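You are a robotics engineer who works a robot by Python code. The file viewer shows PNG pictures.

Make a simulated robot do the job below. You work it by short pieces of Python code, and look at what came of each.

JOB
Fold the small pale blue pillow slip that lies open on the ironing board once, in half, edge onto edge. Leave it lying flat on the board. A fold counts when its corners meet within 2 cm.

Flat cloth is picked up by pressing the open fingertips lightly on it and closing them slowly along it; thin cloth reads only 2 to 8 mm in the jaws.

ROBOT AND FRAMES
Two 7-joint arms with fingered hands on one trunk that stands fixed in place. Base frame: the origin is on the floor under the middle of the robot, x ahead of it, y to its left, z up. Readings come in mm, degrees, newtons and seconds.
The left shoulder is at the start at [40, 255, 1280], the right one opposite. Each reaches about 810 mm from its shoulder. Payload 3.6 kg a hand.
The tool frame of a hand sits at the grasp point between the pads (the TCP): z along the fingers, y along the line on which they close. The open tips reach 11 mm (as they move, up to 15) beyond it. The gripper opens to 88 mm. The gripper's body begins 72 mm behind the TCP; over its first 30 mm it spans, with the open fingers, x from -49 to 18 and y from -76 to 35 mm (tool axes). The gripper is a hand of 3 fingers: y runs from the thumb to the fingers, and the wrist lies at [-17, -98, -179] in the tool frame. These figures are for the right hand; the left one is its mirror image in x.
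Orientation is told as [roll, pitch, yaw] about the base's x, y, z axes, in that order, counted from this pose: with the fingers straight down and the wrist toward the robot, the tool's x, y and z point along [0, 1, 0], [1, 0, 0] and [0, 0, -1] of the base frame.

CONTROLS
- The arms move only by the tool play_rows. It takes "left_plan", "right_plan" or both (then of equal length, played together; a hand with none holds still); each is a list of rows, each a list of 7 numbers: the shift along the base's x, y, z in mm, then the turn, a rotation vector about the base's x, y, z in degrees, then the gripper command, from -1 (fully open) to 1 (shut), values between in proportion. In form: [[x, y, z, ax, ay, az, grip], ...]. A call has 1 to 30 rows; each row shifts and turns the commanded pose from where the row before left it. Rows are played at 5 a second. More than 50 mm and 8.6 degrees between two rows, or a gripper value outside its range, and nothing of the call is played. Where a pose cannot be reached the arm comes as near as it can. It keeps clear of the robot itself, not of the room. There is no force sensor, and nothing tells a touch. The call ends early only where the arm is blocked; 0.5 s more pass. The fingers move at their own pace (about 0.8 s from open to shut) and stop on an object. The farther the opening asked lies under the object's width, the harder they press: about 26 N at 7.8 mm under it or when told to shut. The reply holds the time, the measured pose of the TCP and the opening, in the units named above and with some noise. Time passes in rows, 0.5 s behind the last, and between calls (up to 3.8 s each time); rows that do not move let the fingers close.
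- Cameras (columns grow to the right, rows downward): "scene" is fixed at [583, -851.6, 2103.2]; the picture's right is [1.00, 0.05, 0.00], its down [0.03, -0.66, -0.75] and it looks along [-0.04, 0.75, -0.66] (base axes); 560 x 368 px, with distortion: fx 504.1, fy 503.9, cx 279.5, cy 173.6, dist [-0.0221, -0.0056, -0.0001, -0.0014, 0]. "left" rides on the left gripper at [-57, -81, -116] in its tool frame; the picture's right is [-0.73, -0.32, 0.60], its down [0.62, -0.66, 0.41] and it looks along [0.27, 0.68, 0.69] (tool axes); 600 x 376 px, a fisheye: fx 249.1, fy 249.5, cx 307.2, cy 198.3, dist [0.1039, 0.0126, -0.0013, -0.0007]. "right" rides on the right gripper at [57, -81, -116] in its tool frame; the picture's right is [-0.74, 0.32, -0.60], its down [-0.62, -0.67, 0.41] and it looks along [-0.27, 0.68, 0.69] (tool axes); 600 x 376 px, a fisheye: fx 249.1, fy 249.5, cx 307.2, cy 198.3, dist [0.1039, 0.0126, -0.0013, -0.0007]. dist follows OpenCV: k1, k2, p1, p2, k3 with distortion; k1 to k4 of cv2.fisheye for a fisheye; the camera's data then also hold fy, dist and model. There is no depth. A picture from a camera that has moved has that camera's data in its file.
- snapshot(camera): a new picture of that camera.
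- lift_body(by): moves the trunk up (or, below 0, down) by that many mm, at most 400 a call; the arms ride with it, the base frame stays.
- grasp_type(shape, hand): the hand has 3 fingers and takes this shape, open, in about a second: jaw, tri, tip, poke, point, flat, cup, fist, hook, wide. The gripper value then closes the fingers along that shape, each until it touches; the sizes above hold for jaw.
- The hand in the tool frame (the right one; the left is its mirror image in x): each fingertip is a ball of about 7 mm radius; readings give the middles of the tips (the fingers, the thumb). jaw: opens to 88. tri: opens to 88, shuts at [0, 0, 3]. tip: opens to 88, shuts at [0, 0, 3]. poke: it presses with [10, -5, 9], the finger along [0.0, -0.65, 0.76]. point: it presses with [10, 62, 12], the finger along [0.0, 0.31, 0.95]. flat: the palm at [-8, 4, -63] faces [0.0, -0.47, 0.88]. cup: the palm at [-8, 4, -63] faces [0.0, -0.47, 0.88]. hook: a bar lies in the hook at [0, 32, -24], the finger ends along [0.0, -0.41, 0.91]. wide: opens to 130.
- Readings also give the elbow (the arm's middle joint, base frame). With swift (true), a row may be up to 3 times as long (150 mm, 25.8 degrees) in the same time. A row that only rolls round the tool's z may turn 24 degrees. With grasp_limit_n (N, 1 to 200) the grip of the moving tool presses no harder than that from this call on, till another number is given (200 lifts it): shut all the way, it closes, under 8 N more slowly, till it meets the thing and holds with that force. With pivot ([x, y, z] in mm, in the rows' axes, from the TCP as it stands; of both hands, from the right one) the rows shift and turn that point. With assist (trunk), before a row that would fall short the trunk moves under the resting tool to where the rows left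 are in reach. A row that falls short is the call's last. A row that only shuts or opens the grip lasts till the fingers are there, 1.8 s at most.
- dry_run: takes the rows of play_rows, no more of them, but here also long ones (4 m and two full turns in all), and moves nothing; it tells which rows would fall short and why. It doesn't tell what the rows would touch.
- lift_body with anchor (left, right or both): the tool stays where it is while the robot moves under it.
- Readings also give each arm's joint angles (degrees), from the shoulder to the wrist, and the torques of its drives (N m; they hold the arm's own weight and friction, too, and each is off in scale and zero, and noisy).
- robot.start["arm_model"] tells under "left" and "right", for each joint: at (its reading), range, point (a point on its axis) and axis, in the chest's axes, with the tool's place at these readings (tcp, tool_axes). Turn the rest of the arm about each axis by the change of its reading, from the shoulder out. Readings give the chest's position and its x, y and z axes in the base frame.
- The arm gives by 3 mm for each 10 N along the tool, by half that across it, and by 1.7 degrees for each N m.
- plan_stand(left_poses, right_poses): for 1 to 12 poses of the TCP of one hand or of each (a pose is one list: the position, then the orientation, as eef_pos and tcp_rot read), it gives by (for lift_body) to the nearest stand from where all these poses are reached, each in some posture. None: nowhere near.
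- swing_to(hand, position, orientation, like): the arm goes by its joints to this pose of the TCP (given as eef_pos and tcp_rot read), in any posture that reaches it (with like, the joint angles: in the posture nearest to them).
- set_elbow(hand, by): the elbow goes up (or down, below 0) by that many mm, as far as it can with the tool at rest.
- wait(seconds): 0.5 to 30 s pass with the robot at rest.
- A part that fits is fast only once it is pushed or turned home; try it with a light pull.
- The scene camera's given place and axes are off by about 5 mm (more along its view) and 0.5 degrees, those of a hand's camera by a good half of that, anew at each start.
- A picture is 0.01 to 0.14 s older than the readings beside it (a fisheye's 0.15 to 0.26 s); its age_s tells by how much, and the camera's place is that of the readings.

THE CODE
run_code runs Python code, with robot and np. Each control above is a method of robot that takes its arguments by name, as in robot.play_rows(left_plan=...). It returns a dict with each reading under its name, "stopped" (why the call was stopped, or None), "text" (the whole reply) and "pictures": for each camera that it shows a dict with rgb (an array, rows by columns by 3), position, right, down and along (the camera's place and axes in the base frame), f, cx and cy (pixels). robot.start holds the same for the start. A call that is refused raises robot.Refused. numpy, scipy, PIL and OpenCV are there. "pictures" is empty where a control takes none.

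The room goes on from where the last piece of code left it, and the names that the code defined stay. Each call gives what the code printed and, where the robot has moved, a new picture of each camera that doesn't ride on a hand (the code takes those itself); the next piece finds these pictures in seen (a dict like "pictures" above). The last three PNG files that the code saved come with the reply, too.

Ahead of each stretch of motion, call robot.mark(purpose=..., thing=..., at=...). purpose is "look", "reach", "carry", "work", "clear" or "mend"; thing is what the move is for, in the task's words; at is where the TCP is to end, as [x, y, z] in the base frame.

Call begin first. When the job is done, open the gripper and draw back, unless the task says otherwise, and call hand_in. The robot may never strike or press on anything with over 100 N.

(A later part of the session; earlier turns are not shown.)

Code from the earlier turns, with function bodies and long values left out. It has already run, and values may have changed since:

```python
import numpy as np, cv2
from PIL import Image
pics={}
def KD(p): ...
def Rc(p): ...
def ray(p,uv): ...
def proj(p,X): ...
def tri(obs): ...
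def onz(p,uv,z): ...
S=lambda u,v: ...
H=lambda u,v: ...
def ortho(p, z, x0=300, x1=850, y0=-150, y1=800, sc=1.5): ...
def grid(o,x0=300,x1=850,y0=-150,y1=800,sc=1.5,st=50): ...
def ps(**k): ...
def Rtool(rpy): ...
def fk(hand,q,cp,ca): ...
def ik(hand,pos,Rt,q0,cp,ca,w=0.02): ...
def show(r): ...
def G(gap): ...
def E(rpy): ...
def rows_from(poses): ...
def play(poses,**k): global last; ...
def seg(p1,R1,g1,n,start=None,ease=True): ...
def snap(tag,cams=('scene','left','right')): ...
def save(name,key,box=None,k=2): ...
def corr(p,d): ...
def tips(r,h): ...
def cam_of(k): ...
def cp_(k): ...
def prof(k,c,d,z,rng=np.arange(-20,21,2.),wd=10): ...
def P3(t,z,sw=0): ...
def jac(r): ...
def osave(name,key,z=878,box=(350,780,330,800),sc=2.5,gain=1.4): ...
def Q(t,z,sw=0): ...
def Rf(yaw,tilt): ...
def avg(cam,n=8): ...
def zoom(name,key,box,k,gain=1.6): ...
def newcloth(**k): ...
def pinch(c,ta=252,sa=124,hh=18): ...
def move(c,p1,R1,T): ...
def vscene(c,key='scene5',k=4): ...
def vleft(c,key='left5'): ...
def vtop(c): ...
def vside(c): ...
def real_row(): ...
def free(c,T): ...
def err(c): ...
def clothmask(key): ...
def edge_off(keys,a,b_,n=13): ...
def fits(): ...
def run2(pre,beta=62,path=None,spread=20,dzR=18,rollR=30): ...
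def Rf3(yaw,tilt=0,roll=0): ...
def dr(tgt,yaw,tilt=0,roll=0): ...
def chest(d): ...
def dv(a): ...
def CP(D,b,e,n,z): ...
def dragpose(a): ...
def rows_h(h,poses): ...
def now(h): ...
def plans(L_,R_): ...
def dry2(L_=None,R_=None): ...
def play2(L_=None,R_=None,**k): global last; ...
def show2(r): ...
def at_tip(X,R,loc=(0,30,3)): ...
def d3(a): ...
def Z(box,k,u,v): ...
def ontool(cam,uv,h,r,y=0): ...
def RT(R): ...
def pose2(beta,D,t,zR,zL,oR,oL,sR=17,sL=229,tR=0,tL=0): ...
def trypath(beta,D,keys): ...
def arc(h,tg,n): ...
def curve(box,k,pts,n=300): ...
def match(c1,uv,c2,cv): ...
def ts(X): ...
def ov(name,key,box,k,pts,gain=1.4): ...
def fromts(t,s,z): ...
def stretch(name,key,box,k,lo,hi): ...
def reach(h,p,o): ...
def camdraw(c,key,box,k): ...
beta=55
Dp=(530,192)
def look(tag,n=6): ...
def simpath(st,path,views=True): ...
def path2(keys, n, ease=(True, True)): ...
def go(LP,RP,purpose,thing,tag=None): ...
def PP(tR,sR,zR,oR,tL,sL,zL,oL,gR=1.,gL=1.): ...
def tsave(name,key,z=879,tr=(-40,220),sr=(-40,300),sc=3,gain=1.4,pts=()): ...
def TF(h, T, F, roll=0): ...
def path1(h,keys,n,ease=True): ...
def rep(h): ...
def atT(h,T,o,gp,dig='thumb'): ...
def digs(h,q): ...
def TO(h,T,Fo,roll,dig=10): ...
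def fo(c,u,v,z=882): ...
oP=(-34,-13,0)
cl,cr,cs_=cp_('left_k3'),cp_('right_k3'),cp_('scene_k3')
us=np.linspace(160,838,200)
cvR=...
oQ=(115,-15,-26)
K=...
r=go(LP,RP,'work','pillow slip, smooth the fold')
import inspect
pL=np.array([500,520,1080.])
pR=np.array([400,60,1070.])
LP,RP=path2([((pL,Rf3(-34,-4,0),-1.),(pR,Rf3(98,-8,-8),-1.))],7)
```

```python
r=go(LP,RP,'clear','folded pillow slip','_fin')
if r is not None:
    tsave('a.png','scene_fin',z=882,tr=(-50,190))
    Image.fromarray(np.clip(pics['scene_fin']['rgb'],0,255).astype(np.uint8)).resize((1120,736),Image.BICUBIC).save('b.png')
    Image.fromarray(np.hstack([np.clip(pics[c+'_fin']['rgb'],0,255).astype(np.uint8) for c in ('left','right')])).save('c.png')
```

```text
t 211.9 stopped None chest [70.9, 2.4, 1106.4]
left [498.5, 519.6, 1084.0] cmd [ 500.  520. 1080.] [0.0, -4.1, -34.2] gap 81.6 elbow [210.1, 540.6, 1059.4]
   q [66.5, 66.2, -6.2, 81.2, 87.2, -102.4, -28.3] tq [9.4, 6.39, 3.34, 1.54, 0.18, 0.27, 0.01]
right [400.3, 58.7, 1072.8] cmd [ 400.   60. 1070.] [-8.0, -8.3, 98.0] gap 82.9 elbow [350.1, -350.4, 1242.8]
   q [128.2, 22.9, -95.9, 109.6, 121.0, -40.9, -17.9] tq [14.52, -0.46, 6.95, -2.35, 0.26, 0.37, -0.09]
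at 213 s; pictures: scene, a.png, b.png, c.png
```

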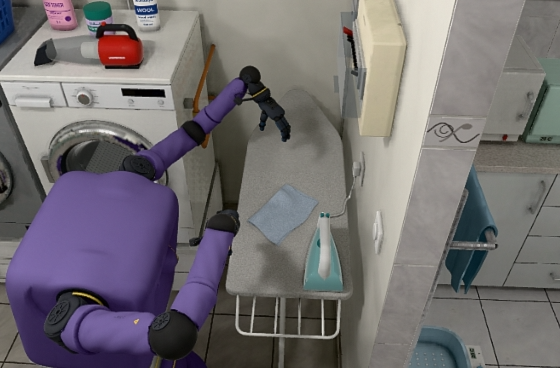

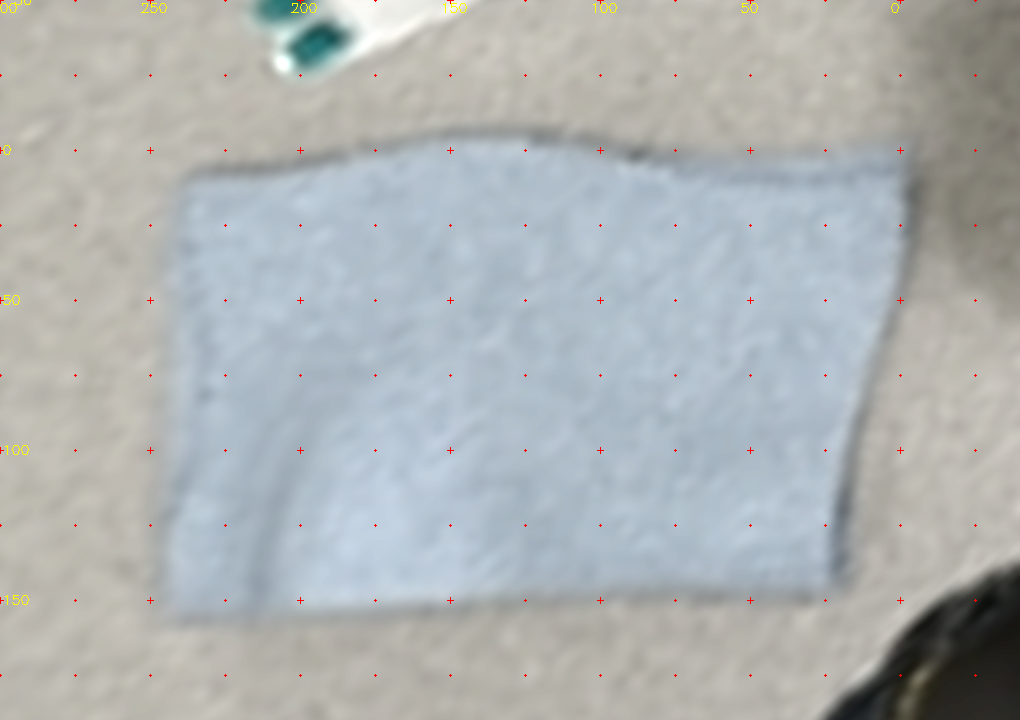

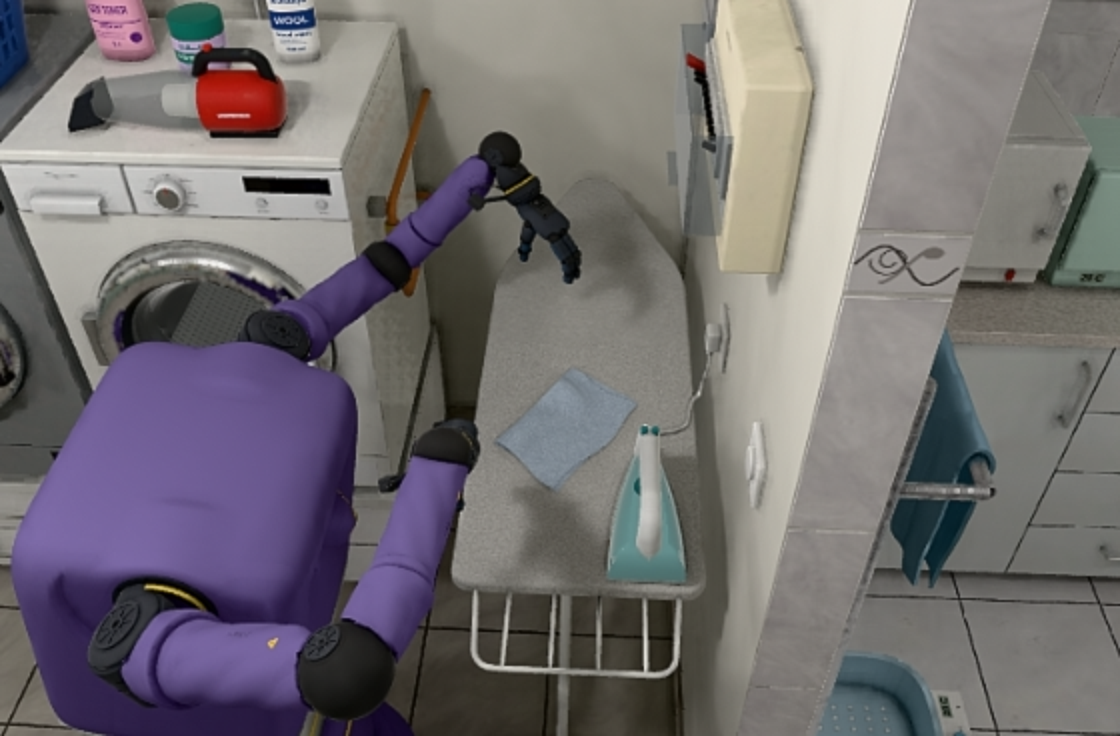

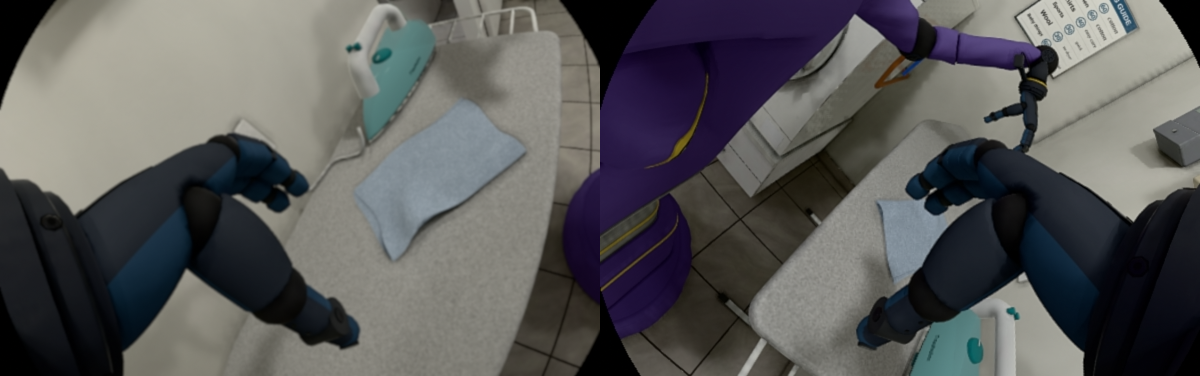

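```python
L=np.clip(pics['left_fin']['rgb'],0,255).astype(np.uint8)
R_=np.clip(pics['right_fin']['rgb'],0,255).astype(np.uint8)
Image.fromarray(np.clip(L[85:275,340:540]*1.4,0,255).astype(np.uint8)).resize((1000,950),Image.BICUBIC).save('a.png')
tsave('b.png','left_fin',z=882,tr=(-50,190))
Image.fromarray(np.clip(R_[180:300,260:380]*1.4,0,255).astype(np.uint8)).resize((840,840),Image.BICUBIC).save('c.png')
```

```text
at 213 s; pictures: a.png, b.png, c.png
```

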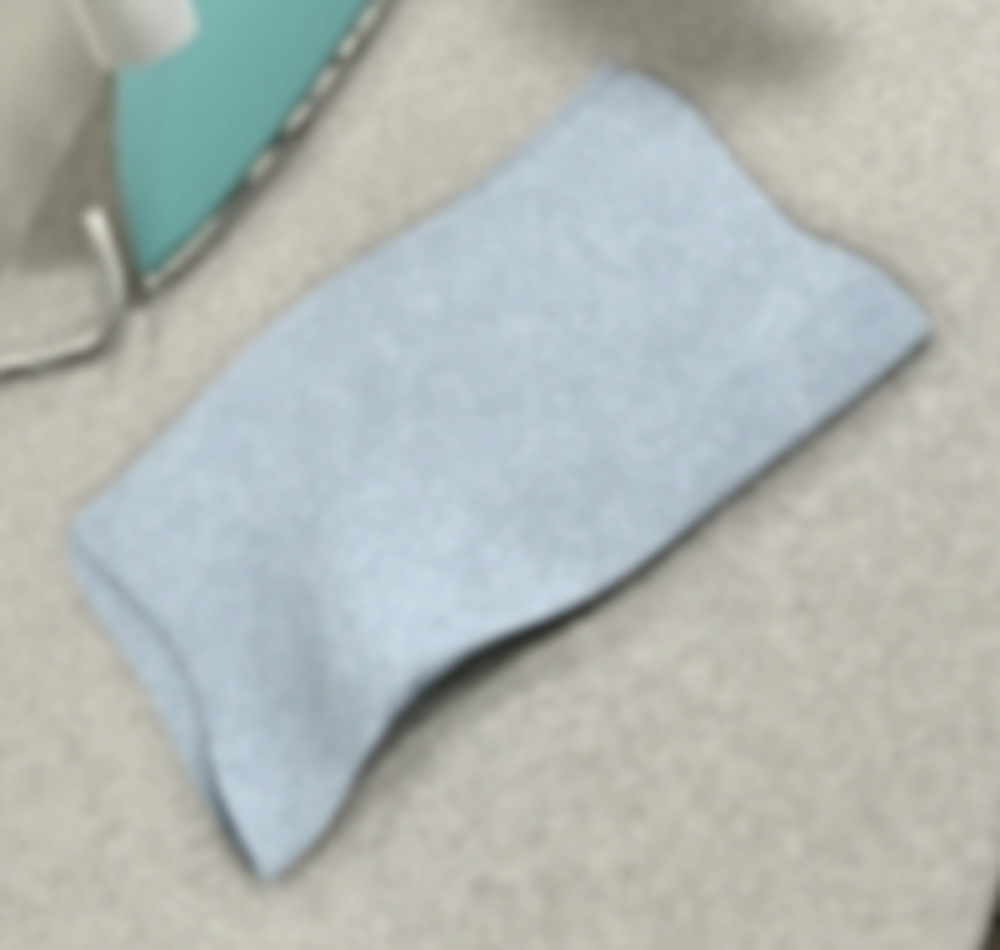

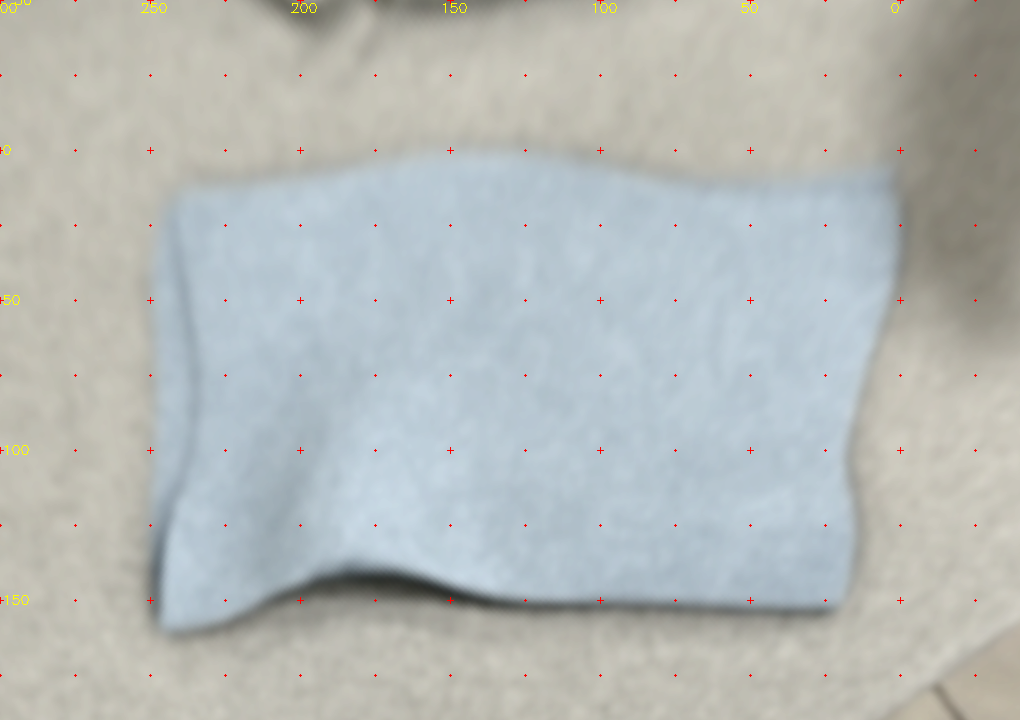

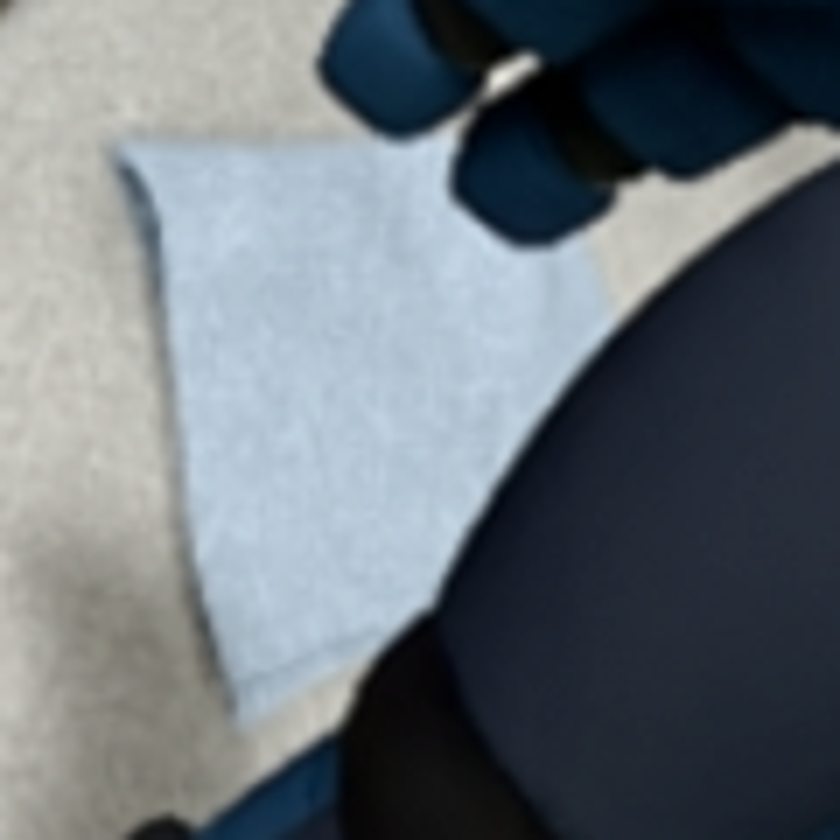

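```python
def edge_t(key,z,tr=(110,190),sr=(-10,270),sc=3):
    c=cp_(key)
    S,T=np.meshgrid(np.arange(sr[0],sr[1],1/sc),np.arange(tr[0],tr[1],1/sc))
    X=np.r_[Dp,z]+T[...,None]*d3(beta+90)+S[...,None]*d3(beta)
    uv=np.array(proj(c,X.reshape(-1,3))).reshape(*T.shape,2).astype(np.float32)
    o=cv2.remap(c['rgb'].astype(np.float32),uv[...,0],uv[...,1],cv2.INTER_CUBIC)
    b=cv2.GaussianBlur(o[...,2],(0,0),2)
    out={}
    for s in range(30,241,15):
        j=int((s-sr[0])*sc); col=b[:,j]; g=np.diff(col); i=np.argmin(g[:int(62*sc)])
        out[s]=T[i,0]
    return out
zs=np.arange(872,915,2.)
E={k:[edge_t(k,z) for z in zs] for k in ('scene_fin','left_fin')}
for s in range(30,241,15):
    d=np.array([E['scene_fin'][i][s]-E['left_fin'][i][s] for i in range(len(zs))])
    i=np.argmin(abs(d)); print(s,'z',zs[i],'t',round(E['scene_fin'][i][s],1),'res',round(d[i],1))
print(cp_('left_fin')['position'])
```

```text
30 z 878.0 t 147.7 res -2.3
45 z 876.0 t 149.3 res 0.7
60 z 878.0 t 148.7 res -0.7
75 z 876.0 t 148.0 res 0.7
90 z 878.0 t 148.0 res 0.0
105 z 880.0 t 148.3 res -1.0
120 z 880.0 t 149.7 res 0.7
135 z 882.0 t 148.0 res -0.7
150 z 886.0 t 147.7 res 0.3
165 z 890.0 t 146.0 res 0.7
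180 z 892.0 t 145.7 res 0.3
195 z 890.0 t 147.3 res 1.0
210 z 888.0 t 149.7 res -1.7
225 z 880.0 t 154.3 res -1.0
240 z 878.0 t 156.3 res -1.0
[ 391.84917724  523.0529997  1191.47744843]
at 213 s; pictures: none, as the robot has not moved
```

Request:
hand_in()

```text
Handed in.
```

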